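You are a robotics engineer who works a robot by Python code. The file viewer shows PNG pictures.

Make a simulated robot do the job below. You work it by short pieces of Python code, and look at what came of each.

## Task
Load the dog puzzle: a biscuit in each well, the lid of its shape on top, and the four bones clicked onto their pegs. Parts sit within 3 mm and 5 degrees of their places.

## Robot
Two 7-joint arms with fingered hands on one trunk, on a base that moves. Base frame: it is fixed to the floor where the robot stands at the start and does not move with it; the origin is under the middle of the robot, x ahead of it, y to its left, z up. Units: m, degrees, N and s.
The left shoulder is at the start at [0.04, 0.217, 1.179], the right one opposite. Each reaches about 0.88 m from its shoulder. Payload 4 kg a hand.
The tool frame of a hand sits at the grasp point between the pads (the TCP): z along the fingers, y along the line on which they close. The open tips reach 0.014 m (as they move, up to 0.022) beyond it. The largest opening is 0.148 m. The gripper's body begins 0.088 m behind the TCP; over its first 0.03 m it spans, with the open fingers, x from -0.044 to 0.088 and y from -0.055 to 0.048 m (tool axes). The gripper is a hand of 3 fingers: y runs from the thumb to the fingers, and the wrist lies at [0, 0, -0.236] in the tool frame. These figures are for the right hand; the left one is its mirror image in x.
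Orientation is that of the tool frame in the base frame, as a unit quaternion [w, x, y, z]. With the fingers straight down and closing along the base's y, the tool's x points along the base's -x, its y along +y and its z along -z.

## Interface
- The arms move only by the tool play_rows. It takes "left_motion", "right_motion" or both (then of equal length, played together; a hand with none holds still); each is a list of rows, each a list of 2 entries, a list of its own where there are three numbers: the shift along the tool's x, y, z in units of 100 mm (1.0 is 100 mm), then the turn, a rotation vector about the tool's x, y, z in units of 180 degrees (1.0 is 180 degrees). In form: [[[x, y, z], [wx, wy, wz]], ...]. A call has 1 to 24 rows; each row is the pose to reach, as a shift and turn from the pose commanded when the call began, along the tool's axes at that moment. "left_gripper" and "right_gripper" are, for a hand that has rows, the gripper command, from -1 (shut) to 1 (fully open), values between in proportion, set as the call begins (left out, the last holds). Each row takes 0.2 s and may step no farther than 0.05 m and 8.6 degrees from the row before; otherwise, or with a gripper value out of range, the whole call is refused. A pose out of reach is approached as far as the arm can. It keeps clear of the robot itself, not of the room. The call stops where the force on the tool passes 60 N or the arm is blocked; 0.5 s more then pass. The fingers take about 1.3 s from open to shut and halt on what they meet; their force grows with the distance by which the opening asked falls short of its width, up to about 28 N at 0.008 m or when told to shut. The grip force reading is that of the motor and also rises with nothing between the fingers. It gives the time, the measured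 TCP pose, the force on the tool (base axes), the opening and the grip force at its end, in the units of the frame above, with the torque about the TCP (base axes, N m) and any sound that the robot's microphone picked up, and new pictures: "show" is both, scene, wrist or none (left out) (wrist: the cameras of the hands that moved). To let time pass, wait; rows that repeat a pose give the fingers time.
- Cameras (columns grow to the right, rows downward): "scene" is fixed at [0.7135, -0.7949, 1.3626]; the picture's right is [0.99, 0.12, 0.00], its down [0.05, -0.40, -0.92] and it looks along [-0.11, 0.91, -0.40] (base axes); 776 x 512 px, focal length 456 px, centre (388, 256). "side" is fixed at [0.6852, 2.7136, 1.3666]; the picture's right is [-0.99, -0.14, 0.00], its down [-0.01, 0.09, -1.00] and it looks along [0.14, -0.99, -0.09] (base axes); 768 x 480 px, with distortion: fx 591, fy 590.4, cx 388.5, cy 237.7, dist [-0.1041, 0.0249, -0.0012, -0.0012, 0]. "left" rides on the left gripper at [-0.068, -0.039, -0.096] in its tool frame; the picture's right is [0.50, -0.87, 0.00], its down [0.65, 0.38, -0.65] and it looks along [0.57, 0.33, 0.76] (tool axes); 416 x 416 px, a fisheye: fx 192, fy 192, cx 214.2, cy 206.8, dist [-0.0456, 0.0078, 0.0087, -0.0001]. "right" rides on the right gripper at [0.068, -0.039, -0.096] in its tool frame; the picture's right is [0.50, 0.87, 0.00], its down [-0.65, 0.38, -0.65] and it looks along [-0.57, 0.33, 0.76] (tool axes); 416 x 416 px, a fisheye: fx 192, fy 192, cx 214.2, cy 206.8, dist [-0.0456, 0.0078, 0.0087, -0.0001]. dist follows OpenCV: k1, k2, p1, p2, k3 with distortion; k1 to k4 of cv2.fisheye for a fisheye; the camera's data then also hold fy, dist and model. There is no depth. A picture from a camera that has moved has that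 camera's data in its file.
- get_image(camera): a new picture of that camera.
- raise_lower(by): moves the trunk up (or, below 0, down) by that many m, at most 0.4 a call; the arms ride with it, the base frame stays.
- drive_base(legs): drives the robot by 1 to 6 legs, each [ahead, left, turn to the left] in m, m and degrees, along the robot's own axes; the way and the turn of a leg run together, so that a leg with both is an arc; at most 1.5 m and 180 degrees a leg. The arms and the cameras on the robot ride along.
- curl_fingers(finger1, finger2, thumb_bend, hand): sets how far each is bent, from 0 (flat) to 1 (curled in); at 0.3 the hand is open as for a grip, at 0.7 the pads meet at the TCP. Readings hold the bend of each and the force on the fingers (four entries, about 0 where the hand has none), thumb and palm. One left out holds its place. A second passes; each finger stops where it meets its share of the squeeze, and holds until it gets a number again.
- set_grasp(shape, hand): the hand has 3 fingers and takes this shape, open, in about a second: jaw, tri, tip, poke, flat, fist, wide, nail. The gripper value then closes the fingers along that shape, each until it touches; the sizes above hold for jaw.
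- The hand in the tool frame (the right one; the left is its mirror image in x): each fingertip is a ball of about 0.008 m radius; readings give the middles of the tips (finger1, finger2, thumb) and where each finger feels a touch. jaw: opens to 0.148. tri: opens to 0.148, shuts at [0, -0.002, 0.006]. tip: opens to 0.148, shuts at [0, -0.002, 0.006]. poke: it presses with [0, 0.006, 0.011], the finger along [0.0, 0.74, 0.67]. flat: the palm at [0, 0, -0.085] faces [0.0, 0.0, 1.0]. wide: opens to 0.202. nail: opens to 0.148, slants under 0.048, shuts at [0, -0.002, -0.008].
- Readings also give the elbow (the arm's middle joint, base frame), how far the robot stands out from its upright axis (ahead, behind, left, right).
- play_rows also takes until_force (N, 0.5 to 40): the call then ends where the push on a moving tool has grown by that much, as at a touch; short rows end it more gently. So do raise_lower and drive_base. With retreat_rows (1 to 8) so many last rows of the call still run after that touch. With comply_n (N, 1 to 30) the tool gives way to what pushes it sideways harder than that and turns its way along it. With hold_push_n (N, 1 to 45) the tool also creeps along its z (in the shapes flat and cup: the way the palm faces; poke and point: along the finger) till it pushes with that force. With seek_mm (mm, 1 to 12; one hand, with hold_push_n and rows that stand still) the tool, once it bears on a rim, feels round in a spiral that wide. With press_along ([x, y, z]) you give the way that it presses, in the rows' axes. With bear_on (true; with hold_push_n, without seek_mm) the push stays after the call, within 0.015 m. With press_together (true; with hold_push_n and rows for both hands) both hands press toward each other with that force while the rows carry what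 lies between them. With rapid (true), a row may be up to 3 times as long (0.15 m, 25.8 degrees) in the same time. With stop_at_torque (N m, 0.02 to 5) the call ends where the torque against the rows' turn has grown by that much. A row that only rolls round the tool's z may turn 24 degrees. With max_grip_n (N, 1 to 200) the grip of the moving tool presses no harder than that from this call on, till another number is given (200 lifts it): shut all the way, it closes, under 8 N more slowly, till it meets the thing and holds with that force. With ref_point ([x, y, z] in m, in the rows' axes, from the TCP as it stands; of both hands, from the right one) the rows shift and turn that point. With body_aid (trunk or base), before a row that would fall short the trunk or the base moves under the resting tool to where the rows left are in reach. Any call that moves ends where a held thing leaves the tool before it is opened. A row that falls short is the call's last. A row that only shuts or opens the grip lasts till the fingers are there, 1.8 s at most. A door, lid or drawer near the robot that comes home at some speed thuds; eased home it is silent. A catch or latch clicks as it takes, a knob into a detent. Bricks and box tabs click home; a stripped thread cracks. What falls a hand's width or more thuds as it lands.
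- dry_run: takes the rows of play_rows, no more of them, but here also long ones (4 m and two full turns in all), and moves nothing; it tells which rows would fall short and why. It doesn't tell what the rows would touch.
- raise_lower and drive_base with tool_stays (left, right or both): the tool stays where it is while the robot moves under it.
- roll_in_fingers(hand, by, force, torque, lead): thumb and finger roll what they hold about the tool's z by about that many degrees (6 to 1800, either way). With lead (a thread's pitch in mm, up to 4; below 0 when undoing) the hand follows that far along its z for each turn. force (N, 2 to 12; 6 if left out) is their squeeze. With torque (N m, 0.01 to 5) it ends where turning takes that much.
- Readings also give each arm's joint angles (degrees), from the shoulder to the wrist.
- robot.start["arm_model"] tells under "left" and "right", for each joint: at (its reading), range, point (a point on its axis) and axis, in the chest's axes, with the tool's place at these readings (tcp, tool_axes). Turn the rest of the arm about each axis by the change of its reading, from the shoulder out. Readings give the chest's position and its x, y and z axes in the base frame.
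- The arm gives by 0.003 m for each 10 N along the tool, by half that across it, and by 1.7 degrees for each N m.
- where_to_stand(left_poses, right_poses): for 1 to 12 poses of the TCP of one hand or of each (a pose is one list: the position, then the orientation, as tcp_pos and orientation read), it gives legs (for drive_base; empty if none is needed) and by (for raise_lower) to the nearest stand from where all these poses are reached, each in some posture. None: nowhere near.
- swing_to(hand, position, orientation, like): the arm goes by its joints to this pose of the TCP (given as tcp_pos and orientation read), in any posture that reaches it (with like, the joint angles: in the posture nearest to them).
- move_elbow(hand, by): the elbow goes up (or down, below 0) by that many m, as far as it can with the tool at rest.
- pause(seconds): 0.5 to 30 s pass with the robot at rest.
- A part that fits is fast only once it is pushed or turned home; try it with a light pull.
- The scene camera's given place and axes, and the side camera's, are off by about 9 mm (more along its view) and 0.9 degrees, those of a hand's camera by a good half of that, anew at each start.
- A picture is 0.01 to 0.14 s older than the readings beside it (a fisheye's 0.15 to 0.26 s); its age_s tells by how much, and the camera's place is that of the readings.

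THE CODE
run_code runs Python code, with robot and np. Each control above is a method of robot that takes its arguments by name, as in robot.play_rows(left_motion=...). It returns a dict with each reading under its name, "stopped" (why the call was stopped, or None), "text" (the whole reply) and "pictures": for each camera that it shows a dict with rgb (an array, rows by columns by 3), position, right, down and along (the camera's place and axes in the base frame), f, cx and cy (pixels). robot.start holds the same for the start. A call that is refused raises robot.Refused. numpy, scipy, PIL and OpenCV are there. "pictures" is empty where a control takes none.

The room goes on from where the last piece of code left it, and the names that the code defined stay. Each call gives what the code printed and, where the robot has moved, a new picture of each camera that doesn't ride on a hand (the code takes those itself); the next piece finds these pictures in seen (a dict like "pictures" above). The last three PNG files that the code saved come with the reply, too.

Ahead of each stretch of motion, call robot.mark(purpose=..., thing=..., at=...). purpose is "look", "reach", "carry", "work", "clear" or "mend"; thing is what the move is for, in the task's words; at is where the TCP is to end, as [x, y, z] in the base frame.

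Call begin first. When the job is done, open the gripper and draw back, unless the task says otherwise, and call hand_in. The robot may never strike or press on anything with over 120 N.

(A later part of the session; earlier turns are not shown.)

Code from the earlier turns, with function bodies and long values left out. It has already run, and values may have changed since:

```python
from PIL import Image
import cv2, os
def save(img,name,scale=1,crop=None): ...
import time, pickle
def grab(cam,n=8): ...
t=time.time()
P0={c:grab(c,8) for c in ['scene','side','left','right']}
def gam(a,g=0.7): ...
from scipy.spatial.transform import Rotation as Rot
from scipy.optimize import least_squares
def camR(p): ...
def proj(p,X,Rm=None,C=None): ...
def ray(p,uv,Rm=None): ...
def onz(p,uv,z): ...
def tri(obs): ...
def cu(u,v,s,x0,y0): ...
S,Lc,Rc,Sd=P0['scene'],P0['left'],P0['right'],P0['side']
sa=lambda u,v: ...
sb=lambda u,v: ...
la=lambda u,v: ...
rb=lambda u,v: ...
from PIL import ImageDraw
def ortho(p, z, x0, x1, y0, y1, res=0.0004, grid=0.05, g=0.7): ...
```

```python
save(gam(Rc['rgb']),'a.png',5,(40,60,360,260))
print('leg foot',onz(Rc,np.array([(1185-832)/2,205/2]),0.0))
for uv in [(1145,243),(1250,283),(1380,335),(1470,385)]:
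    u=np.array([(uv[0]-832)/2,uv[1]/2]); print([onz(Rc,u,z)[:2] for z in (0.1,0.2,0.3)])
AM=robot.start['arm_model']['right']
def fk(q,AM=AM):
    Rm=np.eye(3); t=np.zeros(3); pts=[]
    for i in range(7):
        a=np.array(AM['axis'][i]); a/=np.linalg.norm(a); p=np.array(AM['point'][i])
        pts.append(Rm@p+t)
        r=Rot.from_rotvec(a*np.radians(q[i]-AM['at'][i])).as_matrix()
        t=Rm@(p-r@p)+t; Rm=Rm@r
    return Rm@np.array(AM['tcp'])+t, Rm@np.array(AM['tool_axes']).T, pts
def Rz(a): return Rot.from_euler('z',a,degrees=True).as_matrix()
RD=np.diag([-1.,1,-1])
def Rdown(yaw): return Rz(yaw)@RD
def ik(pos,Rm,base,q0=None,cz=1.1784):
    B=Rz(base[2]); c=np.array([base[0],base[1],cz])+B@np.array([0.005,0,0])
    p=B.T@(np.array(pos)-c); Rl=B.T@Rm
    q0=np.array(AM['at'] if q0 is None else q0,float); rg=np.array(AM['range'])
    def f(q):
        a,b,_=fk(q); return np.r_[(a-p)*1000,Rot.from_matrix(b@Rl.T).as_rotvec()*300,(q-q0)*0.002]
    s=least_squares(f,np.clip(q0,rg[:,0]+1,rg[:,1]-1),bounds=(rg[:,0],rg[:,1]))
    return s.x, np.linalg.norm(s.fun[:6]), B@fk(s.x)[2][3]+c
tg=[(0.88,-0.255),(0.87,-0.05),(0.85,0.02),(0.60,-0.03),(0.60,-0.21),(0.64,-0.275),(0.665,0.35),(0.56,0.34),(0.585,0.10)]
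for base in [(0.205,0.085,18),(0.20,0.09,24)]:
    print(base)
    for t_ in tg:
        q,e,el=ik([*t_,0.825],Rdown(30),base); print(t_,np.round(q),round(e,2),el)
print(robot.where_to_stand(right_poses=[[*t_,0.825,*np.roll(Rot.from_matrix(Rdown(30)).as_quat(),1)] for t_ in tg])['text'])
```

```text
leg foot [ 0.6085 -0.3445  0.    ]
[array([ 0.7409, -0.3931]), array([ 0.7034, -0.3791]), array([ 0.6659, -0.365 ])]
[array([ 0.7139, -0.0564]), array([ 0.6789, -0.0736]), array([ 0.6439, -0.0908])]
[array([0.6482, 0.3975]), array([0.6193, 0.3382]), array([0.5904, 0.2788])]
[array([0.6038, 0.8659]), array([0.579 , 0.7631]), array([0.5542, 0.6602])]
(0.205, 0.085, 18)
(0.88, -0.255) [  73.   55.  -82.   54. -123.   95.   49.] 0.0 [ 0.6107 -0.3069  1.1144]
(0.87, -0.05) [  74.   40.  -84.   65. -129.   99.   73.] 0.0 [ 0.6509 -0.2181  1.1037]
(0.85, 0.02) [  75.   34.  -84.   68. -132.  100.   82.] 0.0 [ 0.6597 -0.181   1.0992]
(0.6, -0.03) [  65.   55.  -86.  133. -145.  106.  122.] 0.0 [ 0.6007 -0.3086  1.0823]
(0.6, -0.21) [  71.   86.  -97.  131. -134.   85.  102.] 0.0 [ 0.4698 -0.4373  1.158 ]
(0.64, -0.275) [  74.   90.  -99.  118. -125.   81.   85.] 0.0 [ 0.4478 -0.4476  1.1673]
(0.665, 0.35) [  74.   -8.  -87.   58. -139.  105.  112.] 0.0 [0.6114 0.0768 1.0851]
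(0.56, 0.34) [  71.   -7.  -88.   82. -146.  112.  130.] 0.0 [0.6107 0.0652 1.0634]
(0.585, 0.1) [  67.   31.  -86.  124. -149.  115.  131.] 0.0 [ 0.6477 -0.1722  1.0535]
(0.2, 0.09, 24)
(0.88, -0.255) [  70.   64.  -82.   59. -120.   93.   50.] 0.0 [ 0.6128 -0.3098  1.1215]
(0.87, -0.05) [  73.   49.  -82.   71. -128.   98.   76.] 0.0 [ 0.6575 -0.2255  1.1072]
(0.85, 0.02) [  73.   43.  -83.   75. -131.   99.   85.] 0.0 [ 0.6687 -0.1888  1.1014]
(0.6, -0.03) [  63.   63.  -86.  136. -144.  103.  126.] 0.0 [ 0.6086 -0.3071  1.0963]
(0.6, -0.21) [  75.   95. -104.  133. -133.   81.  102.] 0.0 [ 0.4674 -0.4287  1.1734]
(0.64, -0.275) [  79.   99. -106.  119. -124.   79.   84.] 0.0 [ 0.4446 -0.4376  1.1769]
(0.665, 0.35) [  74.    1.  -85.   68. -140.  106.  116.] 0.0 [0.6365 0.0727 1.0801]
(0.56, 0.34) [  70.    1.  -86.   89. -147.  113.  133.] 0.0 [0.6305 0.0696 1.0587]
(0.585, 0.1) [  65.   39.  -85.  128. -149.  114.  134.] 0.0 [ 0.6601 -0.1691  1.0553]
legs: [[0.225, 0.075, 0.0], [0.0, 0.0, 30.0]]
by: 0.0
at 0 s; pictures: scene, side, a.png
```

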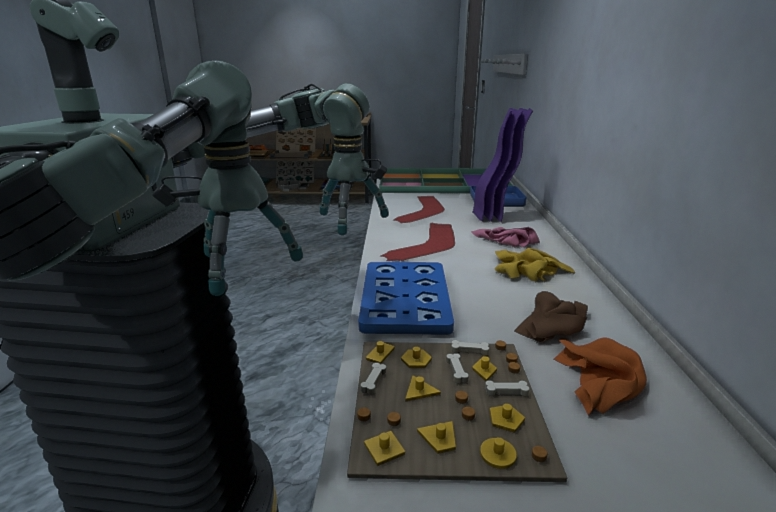

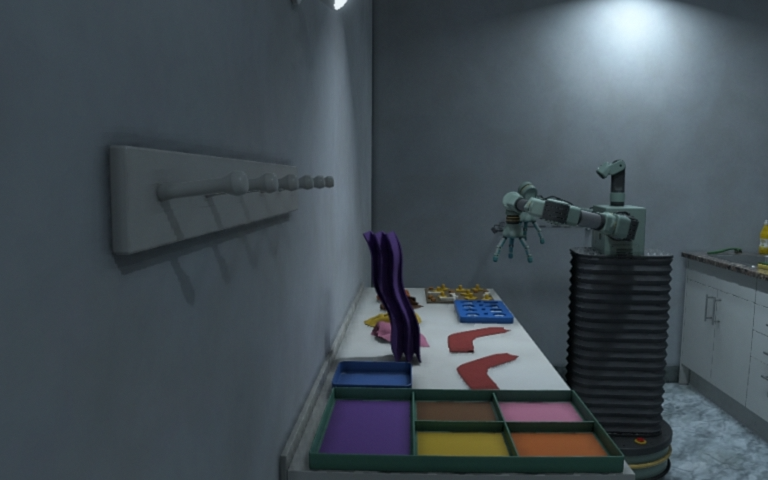

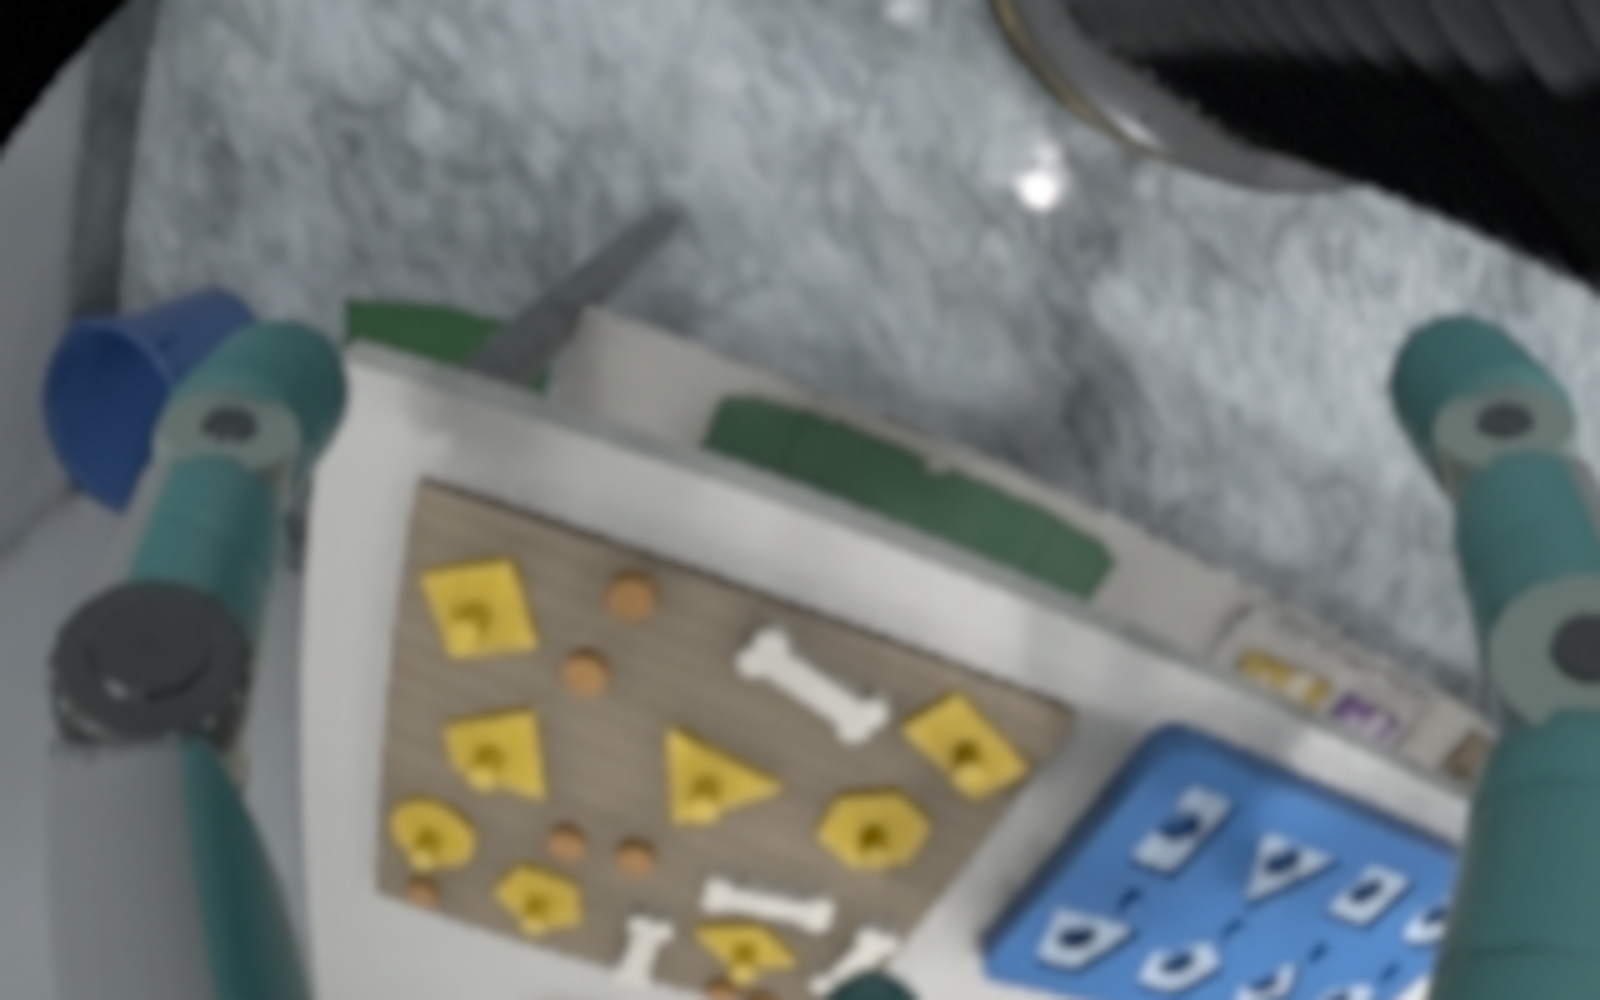

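```python
def q2R(q): return Rot.from_quat([q[1],q[2],q[3],q[0]]).as_matrix()
ST=dict(robot.start); LOG=[]
def upd(r):
    for k,v in r.items():
        if k not in('pictures',): ST[k]=v
    LOG.append({k:v for k,v in r.items() if k!='pictures'})
    return r
def pose(h='right'): return np.array(ST[h+'_tcp_pos'],float), q2R(ST[h+'_orientation'])
def yawof(Rm): 
    M=Rm@RD; return np.degrees(np.arctan2(M[1,0]-M[0,1],M[0,0]+M[1,1]))
PICS={}
def shot(name,cam='right',n=6):
    p=grab(cam,n); h=cam if cam in('left','right') else 'right'
    p['tcp'],p['Rt']=pose(h); p['tips']=np.array(ST[h+'_fingertips']); p['t']=ST['time_s']
    p['both']={hh:(pose(hh),np.array(ST[hh+'_fingertips'])) for hh in('left','right')}
    PICS[name]=p; return p
for c in P0:
    p=P0[c]; h=c if c in('left','right') else 'right'
    p['tcp'],p['Rt']=pose(h); p['tips']=np.array(ST[h+'_fingertips']); p['t']=0; PICS[c+'0']=p
    p['both']={hh:(pose(hh),np.array(ST[hh+'_fingertips'])) for hh in('left','right')}
robot.mark(purpose='reach',thing='biscuits and dog puzzle',at=[0.653,0.017,1.08])
r=upd(robot.drive_base(legs=[[0.21,0.055,18]]))
print(r['text'])
a=shot('left1','left',8); b=shot('right1','right',8)
save(gam(a['rgb']),'a.png',3); save(gam(b['rgb']),'b.png',3)
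```

```text
time_s: 2.7
left_tcp_pos: [0.6187, 0.3929, 1.0379]
left_orientation: [0.0, -0.156, 0.988, 0.0]
left_ft_force: [-0.3, 0.6, -0.3]
left_moment: [-0.01, -0.01, 0.01]
left_width: 0.1481
left_gripper_force: 0.1
left_shape: jaw
left_bend: [0.3, 0.3, 0.3]
left_finger forces: [0.0, 0.0, 0.0, 0.1, 0.1, 0.0]
left_fingertips: [[-0.0708, 0.0407, 0.0062], [0.0702, 0.0412, 0.0056], [0.0, -0.0814, 0.0063]]
left_joint angles: [103.0, 34.7, -91.6, 99.8, -116.8, 115.1, -62.8]
left_elbow: [0.405, 0.5744, 1.2497]
right_tcp_pos: [0.6435, 0.0187, 1.0799]
right_orientation: [-0.001, -0.158, 0.987, 0.001]
right_ft_force: [-0.3, 0.1, -0.5]
right_moment: [0.01, 0.0, -0.01]
right_width: 0.148
right_gripper_force: 0.2
right_shape: jaw
right_bend: [0.3, 0.3, 0.3]
right_finger forces: [0.0, 0.1, 0.0, 0.0, 0.0, 0.0]
right_fingertips: [[0.07, 0.0414, 0.0064], [-0.071, 0.041, 0.0053], [0.0004, -0.0818, 0.0065]]
right_joint angles: [99.1, 45.0, -73.6, 119.1, -123.3, 135.1, 117.1]
right_elbow: [0.6355, -0.2502, 1.2303]
trunk travel left (down, up): [-0.35, 0.156]
robot x, y, heading: [0.1909, 0.0902, 17.8]
stands out: [0.591, 0.276, 0.464, 0.526]
chest position: [0.2016, 0.0872, 1.1786]
chest axes: [[0.9508, 0.3097, -0.0041], [-0.3097, 0.9508, 0.0004], [0.004, 0.0009, 1.0]]
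at 3 s; pictures: scene, side, a.png, b.png
```

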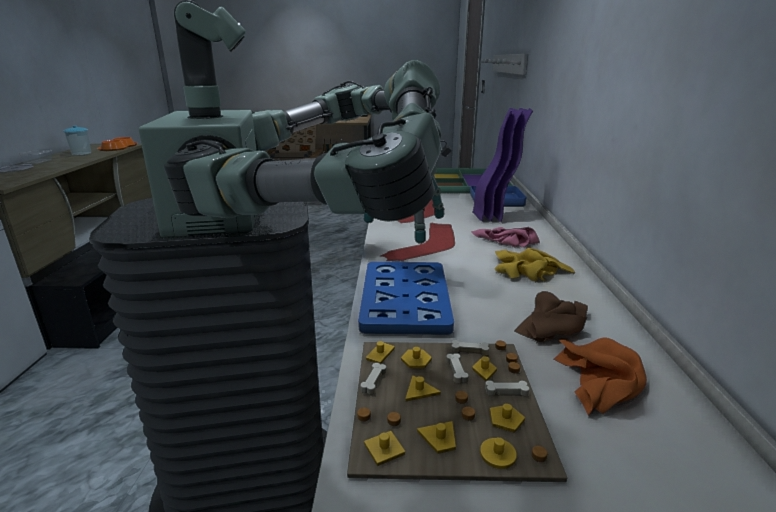

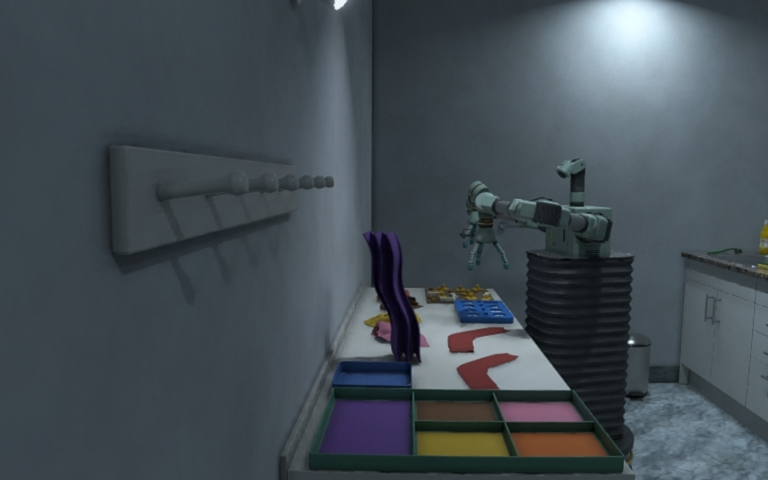

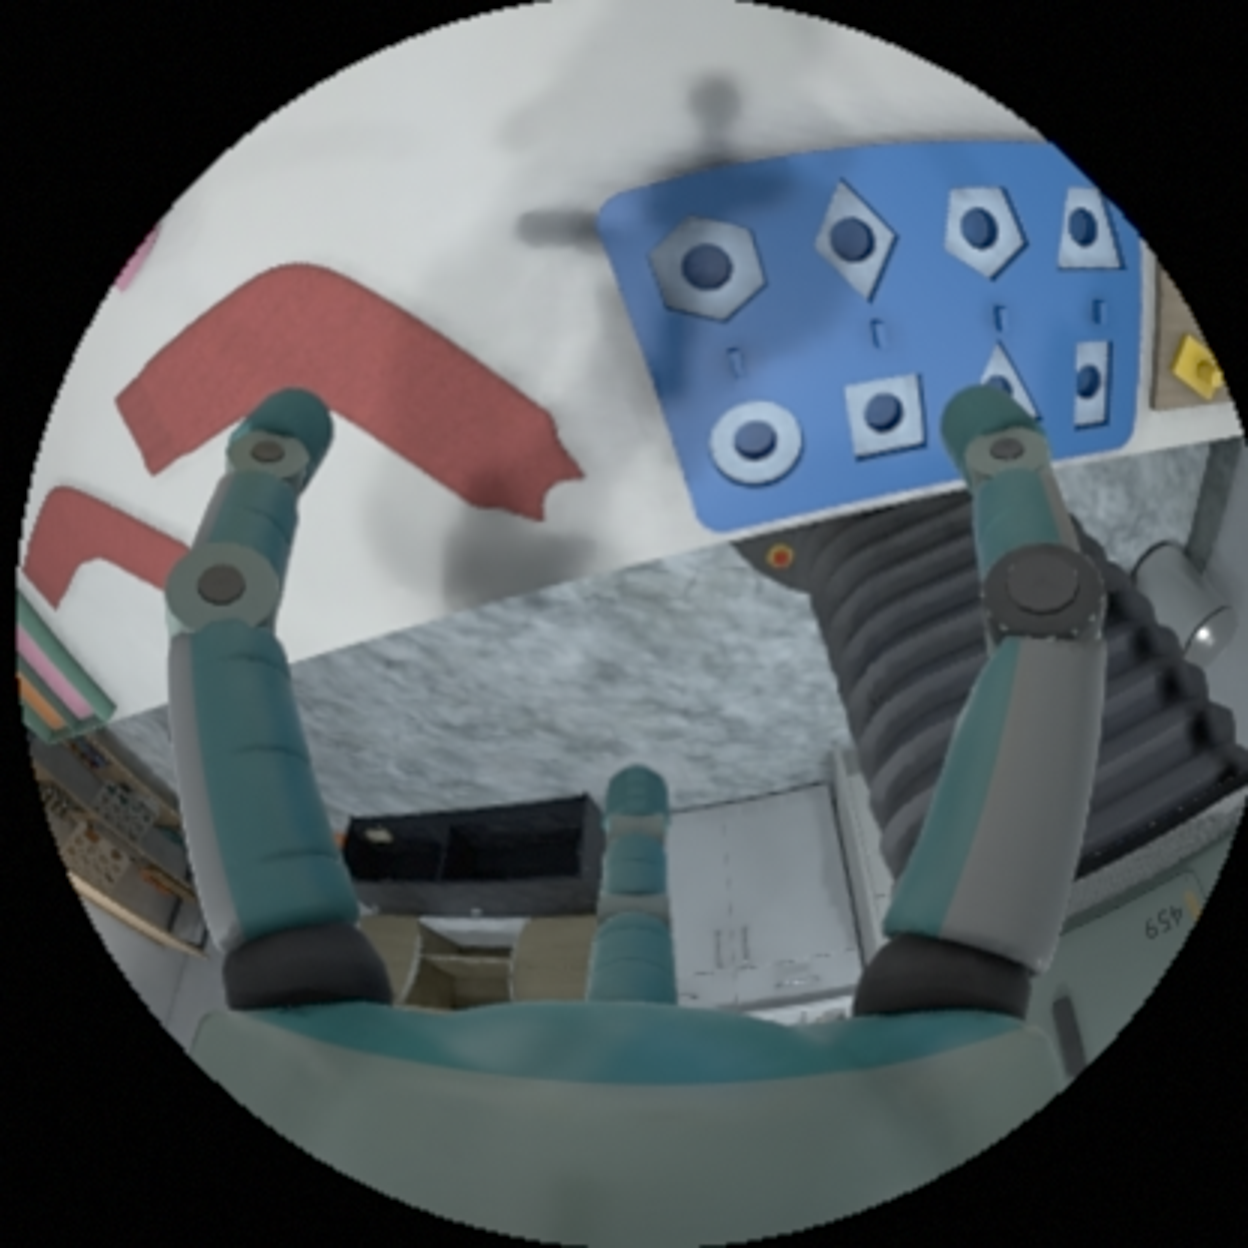

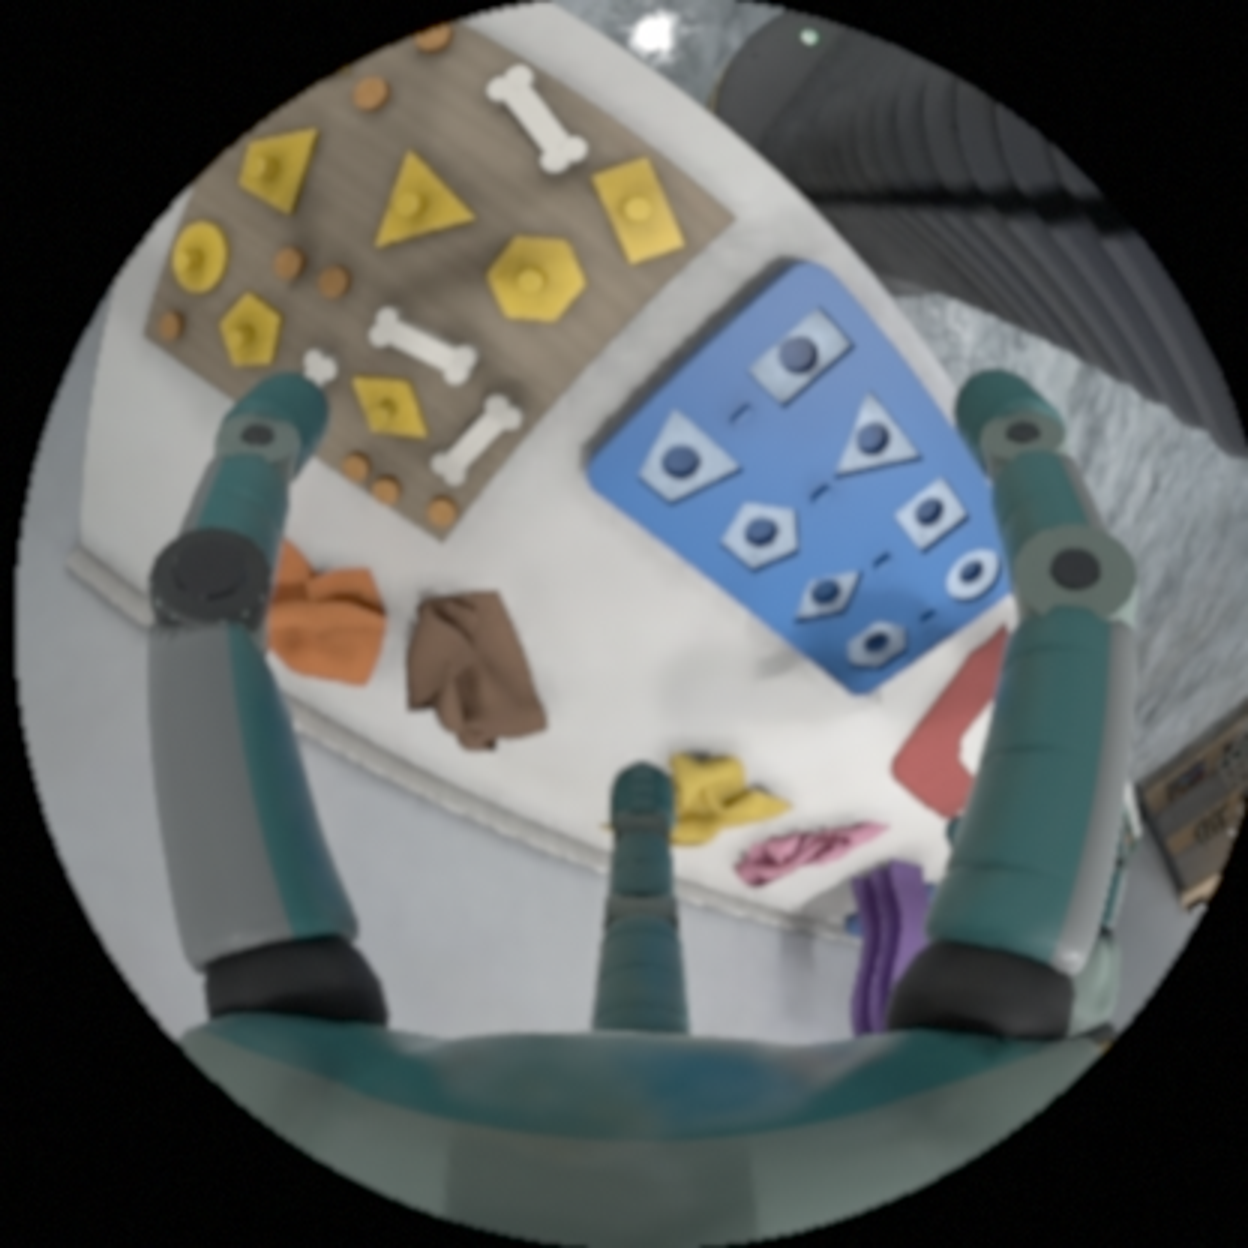

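```python
lib=r'''
import numpy as np, cv2
from scipy.spatial.transform import Rotation as Rot
from scipy import ndimage as ndi
def r2(a):
    c,s=np.cos(np.radians(a)),np.sin(np.radians(a)); return np.array([[c,-s],[s,c]])
SH=['rect','tri','sq','circ','trap','pent','dia','hex']
WUV={'rect':(-1,-1.5),'tri':(-1,-.5),'sq':(-1,.5),'circ':(-1,1.5),'trap':(1,-1.5),'pent':(1,-.5),'dia':(1,.5),'hex':(1,1.5)}
SYM={'rect':180,'tri':120,'sq':90,'circ':0,'trap':360,'pent':72,'dia':180,'hex':60}
def halfpl(s,V):
    # outward normal angles (deg) and offsets (mm) of the lid outline
    if s=='rect': return np.array([0,90,180,270.]),np.array([V['rect.a'],V['rect.b']]*2)
    if s=='tri': return np.array([60,180,300.]),np.full(3,V['tri.r'])
    if s=='sq': return np.arange(4)*90.,np.full(4,V['sq.r'])
    if s=='pent': return np.arange(5)*72.,np.full(5,V['pent.r'])
    if s=='hex': return np.arange(6)*60.+30,np.full(6,V['hex.r'])
    if s=='dia': a=V['dia.ang']; return np.array([a,180-a,180+a,360-a]),np.full(4,V['dia.r'])
    if s=='trap': a=V['trap.ang']; return np.array([0,a,180,360-a]),np.array([V['trap.h2'],V['trap.s'],V['trap.h1'],V['trap.s']])
def verts(s,V,off=0):
    a,d=halfpl(s,V); n=np.stack([np.cos(np.radians(a)),np.sin(np.radians(a))],1); d=d+off
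    n0=np.roll(n,1,0); d0=np.roll(d,1); det=n0[:,0]*n[:,1]-n0[:,1]*n[:,0]
    return np.stack([(d0*n[:,1]-d*n0[:,1])/det,(n0[:,0]*d-n[:,0]*d0)/det],1),n
def circle(r,n=24):
    a=np.arange(n)*2*np.pi/n; N=np.stack([np.cos(a),np.sin(a)],1); return N*r,N
def outline(s,V,off=0):
    if s=='circ': return circle(V['circ.r']+off,36)
    v,n=verts(s,V,off); k=len(v); m={3:12,4:9,5:7,6:6}[k]; t=np.linspace(.17,.83,m)[:,None]
    return np.vstack([v[i]*(1-t)+v[(i+1)%k]*t for i in range(k)]),np.repeat(n,m,0)
def boneout(V):
    P=[];N=[]
    for sg in(1,-1):
        x=np.linspace(-17,17,10); P.append(np.stack([x,np.full(10,sg*V['bone.w'])],1)); N.append(np.tile([0,sg],(10,1)))
        for e in(1,-1):
            a=np.radians(np.linspace(-5,125,7)); n=np.stack([e*np.cos(a),sg*np.sin(a)],1)
            P.append(n*V['bone.r']+[e*V['bone.cx'],sg*V['bone.cy']]); N.append(n)
    return np.vstack(P),np.vstack(N).astype(float)
def wellxy(s,V): 
    u,v=WUV[s]; return np.array([V['pz.x'],V['pz.y']])+r2(V['pz.yaw'])@np.array([u*V['pz.du'],v*V['pz.dv']])
def pegxy(i,V): return np.array([V['pz.x'],V['pz.y']])+r2(V['pz.yaw'])@np.array([0,(i-1.5)*V['pz.dv']])
def place(P,N,xy,yaw,z):
    Rm=r2(yaw); P=P@Rm.T+xy; N=N@Rm.T
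    return np.c_[P,np.broadcast_to(z,len(P))]/1000.,np.c_[N,np.zeros(len(N))]
def edge(e,V):
    # returns 3D points (m) and normals pointing from bright to dark
    k,s=e
    if k=='wtop': return place(*outline(s,V,V['clr']+V['b.w']),wellxy(s,V),V['pz.yaw'],V['pz.z'])
    if k=='wfloor': return place(*outline(s,V,V['clr']+V['b.wf']),wellxy(s,V),V['pz.yaw'],V['pz.z']-V['pz.d'])
    if k=='pocket':
        P,N=circle(V['pocket.r']); return place(P,-N,wellxy(s,V),V['pz.yaw'],V['pz.z']-V['pz.d'])
    if k=='lid': return place(*outline(s,V),[V[s+'.x'],V[s+'.y']],V[s+'.yaw'],V['bd.z']+V['lid.t'])
    if k=='bis': return place(*circle(V['bis.r']),[V[s+'.x'],V[s+'.y']],0,V['bd.z']+V['bis.h'])
    if k=='bone': return place(*boneout(V),[V[s+'.x'],V[s+'.y']],V[s+'.yaw'],V['bd.z']+V['bone.h'])
    if k=='board':
        t=np.linspace(-.93,.93,30); a,b=V['bd.a'],V['bd.b']; o=np.ones(30)
        P=np.vstack([np.c_[a*o,b*t],np.c_[-a*o,b*t],np.c_[a*t,b*o],np.c_[a*t,-b*o]]); N=-np.repeat(np.array([[1,0],[-1,0],[0,1],[0,-1.]]),30,0)
        return place(P,N,[V['bd.x'],V['bd.y']],V['bd.yaw'],V['bd.z'])
def campose(name,p,V):
    c=p['cam']; Rm=p['R0']; C=np.array(p['position'],float)
    g=lambda pre:(np.array([V.get(pre+k,0.) for k in('.rx','.ry','.rz')]),np.array([V.get(pre+k,0.) for k in('.tx','.ty','.tz')]))
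    w,t=g('cam.'+c); C=C+Rm@t/1000; Rm=Rm@Rot.from_rotvec(np.radians(w)).as_matrix()
    if c in('left','right'):
        w,t=g('pic.'+name); D=Rot.from_rotvec(np.radians(w)).as_matrix(); C=p['tcp']+D@(C-p['tcp'])+t/1000; Rm=D@Rm
    return Rm,C
'''
open('lib.py','w').write(lib); exec(lib)
V={};SG={}
def P_(n,v,s): V[n]=float(v); SG[n]=(float(v),s)
for n,v,s in [('pz.x',622,20),('pz.y',222,20),('pz.z',826,20),('pz.yaw',5.4,5),('pz.du',52,3),('pz.dv',80,3),('pz.d',6,3),('clr',1,2),('b.w',0,1e-3),('b.wf',0,.5),('pocket.r',13,2),
  ('rect.a',31,3),('rect.b',16.5,3),('tri.r',19,3),('sq.r',23.5,3),('circ.r',27,3),('pent.r',24.5,3),('hex.r',26.5,3),('dia.r',19,3),('dia.ang',56,5),('trap.ang',73,5),('trap.h1',22.5,3),('trap.h2',28,3),('trap.s',22,3),
  ('bd.z',807,20),('lid.t',4.5,3),('bis.r',11,2),('bis.h',10,4),('bone.h',14,4),('bone.w',8,2),('bone.r',7.5,2),('bone.cx',30,3),('bone.cy',6.5,2),('bd.x',733,20),('bd.y',-150,20),('bd.yaw',5.4,5),('bd.a',157,10),('bd.b',166,10)]: P_(n,v,s)
for c in('left','right','scene'):
    k=1 if c=='scene' else .6
    for a in 'xyz': P_('cam.%s.r%s'%(c,a),0,0.7*k); P_('cam.%s.t%s'%(c,a),0,7*k)
o2=lambda u,v:np.array([0.94-v*0.0004,0.08-u*0.0004,0.811])
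def fromortho(u,v,z): return onz(S,proj(S,o2(u,v)),z)[:2]*1000
for s,(u,v,yaw) in {'rect':(265,836,69),'tri':(527,628,8),'sq':(878,738,33),'circ':(852,303,0),'trap':(803,524,-67),'pent':(662,252,40),'dia':(333,317,89),'hex':(292,651,7)}.items():
    xy=fromortho(u,v,.8115); P_(s+'.x',xy[0],20);P_(s+'.y',xy[1],20);P_(s+'.yaw',yaw,20)
BIS=['b%d'%i for i in range(8)]; BON=['n%d'%i for i in range(4)]
for s,(u,v) in zip(BIS,[(117,218),(224,174),(300,173),(545,433),(644,407),(713,717),(703,846),(832,147)]):
    xy=fromortho(u,v,.817); P_(s+'.x',xy[0],20);P_(s+'.y',xy[1],20)
for s,(u,v,yaw) in zip(BON,[(152,378,0),(332,449,-77),(456,224,6),(456,843,77)]):
    xy=fromortho(u,v,.821); P_(s+'.x',xy[0],20);P_(s+'.y',xy[1],20);P_(s+'.yaw',yaw,20)
def prep(name):
    p=PICS[name]; p['R0']=camR(p)
    if p['cam'] in('left','right') and 'pic.%s.rx'%name not in V:
        for a in 'xyz': P_('pic.%s.r%s'%(name,a),0,0.1); P_('pic.%s.t%s'%(name,a),0,0.5)
for n in PICS: prep(n)
ALLE=[(k,s) for s in SH for k in('wtop','wfloor','pocket','lid')]+[('bis',s) for s in BIS]+[('bone',s) for s in BON]+[('board','')]
def cp(name):
    p=dict(PICS[name]); Rm,C=campose(name,p,V); p['position']=C; p['right'],p['down'],p['along']=Rm.T; return p
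def overlay(name,fn,crop=None,sc=4,edges=None,obs=None,extra=None):
    p=cp(name); H,W=p['rgb'].shape[:2]; crop=crop or (0,0,W,H)
    im=Image.fromarray(gam(p['rgb'][crop[1]:crop[3],crop[0]:crop[2]]).astype(np.uint8)); im=im.resize((int(im.width*sc),int(im.height*sc)),Image.BICUBIC); d=ImageDraw.Draw(im)
    def dots(uv,col,r=1):
        for u,v in (uv-crop[:2]+.5)*sc-.5: d.ellipse([u-r,v-r,u+r,v+r],fill=col)
    for e in (ALLE if edges is None else edges): dots(proj(p,edge(e,V)[0]),(255,0,0))
    if obs:
        for o in obs: dots(o['uv'],(0,255,0))
    if extra is not None: dots(proj(p,extra),(255,0,255))
    if fn: im.save(fn)
    return im
overlay('scene0','a.png',(335,250,585,490),5); overlay('right1','b.png',(40,0,350,240),4.5); overlay('left1','c.png',(180,30,416,190),6)
```

```text
at 3 s; pictures: a.png, b.png, c.png
```

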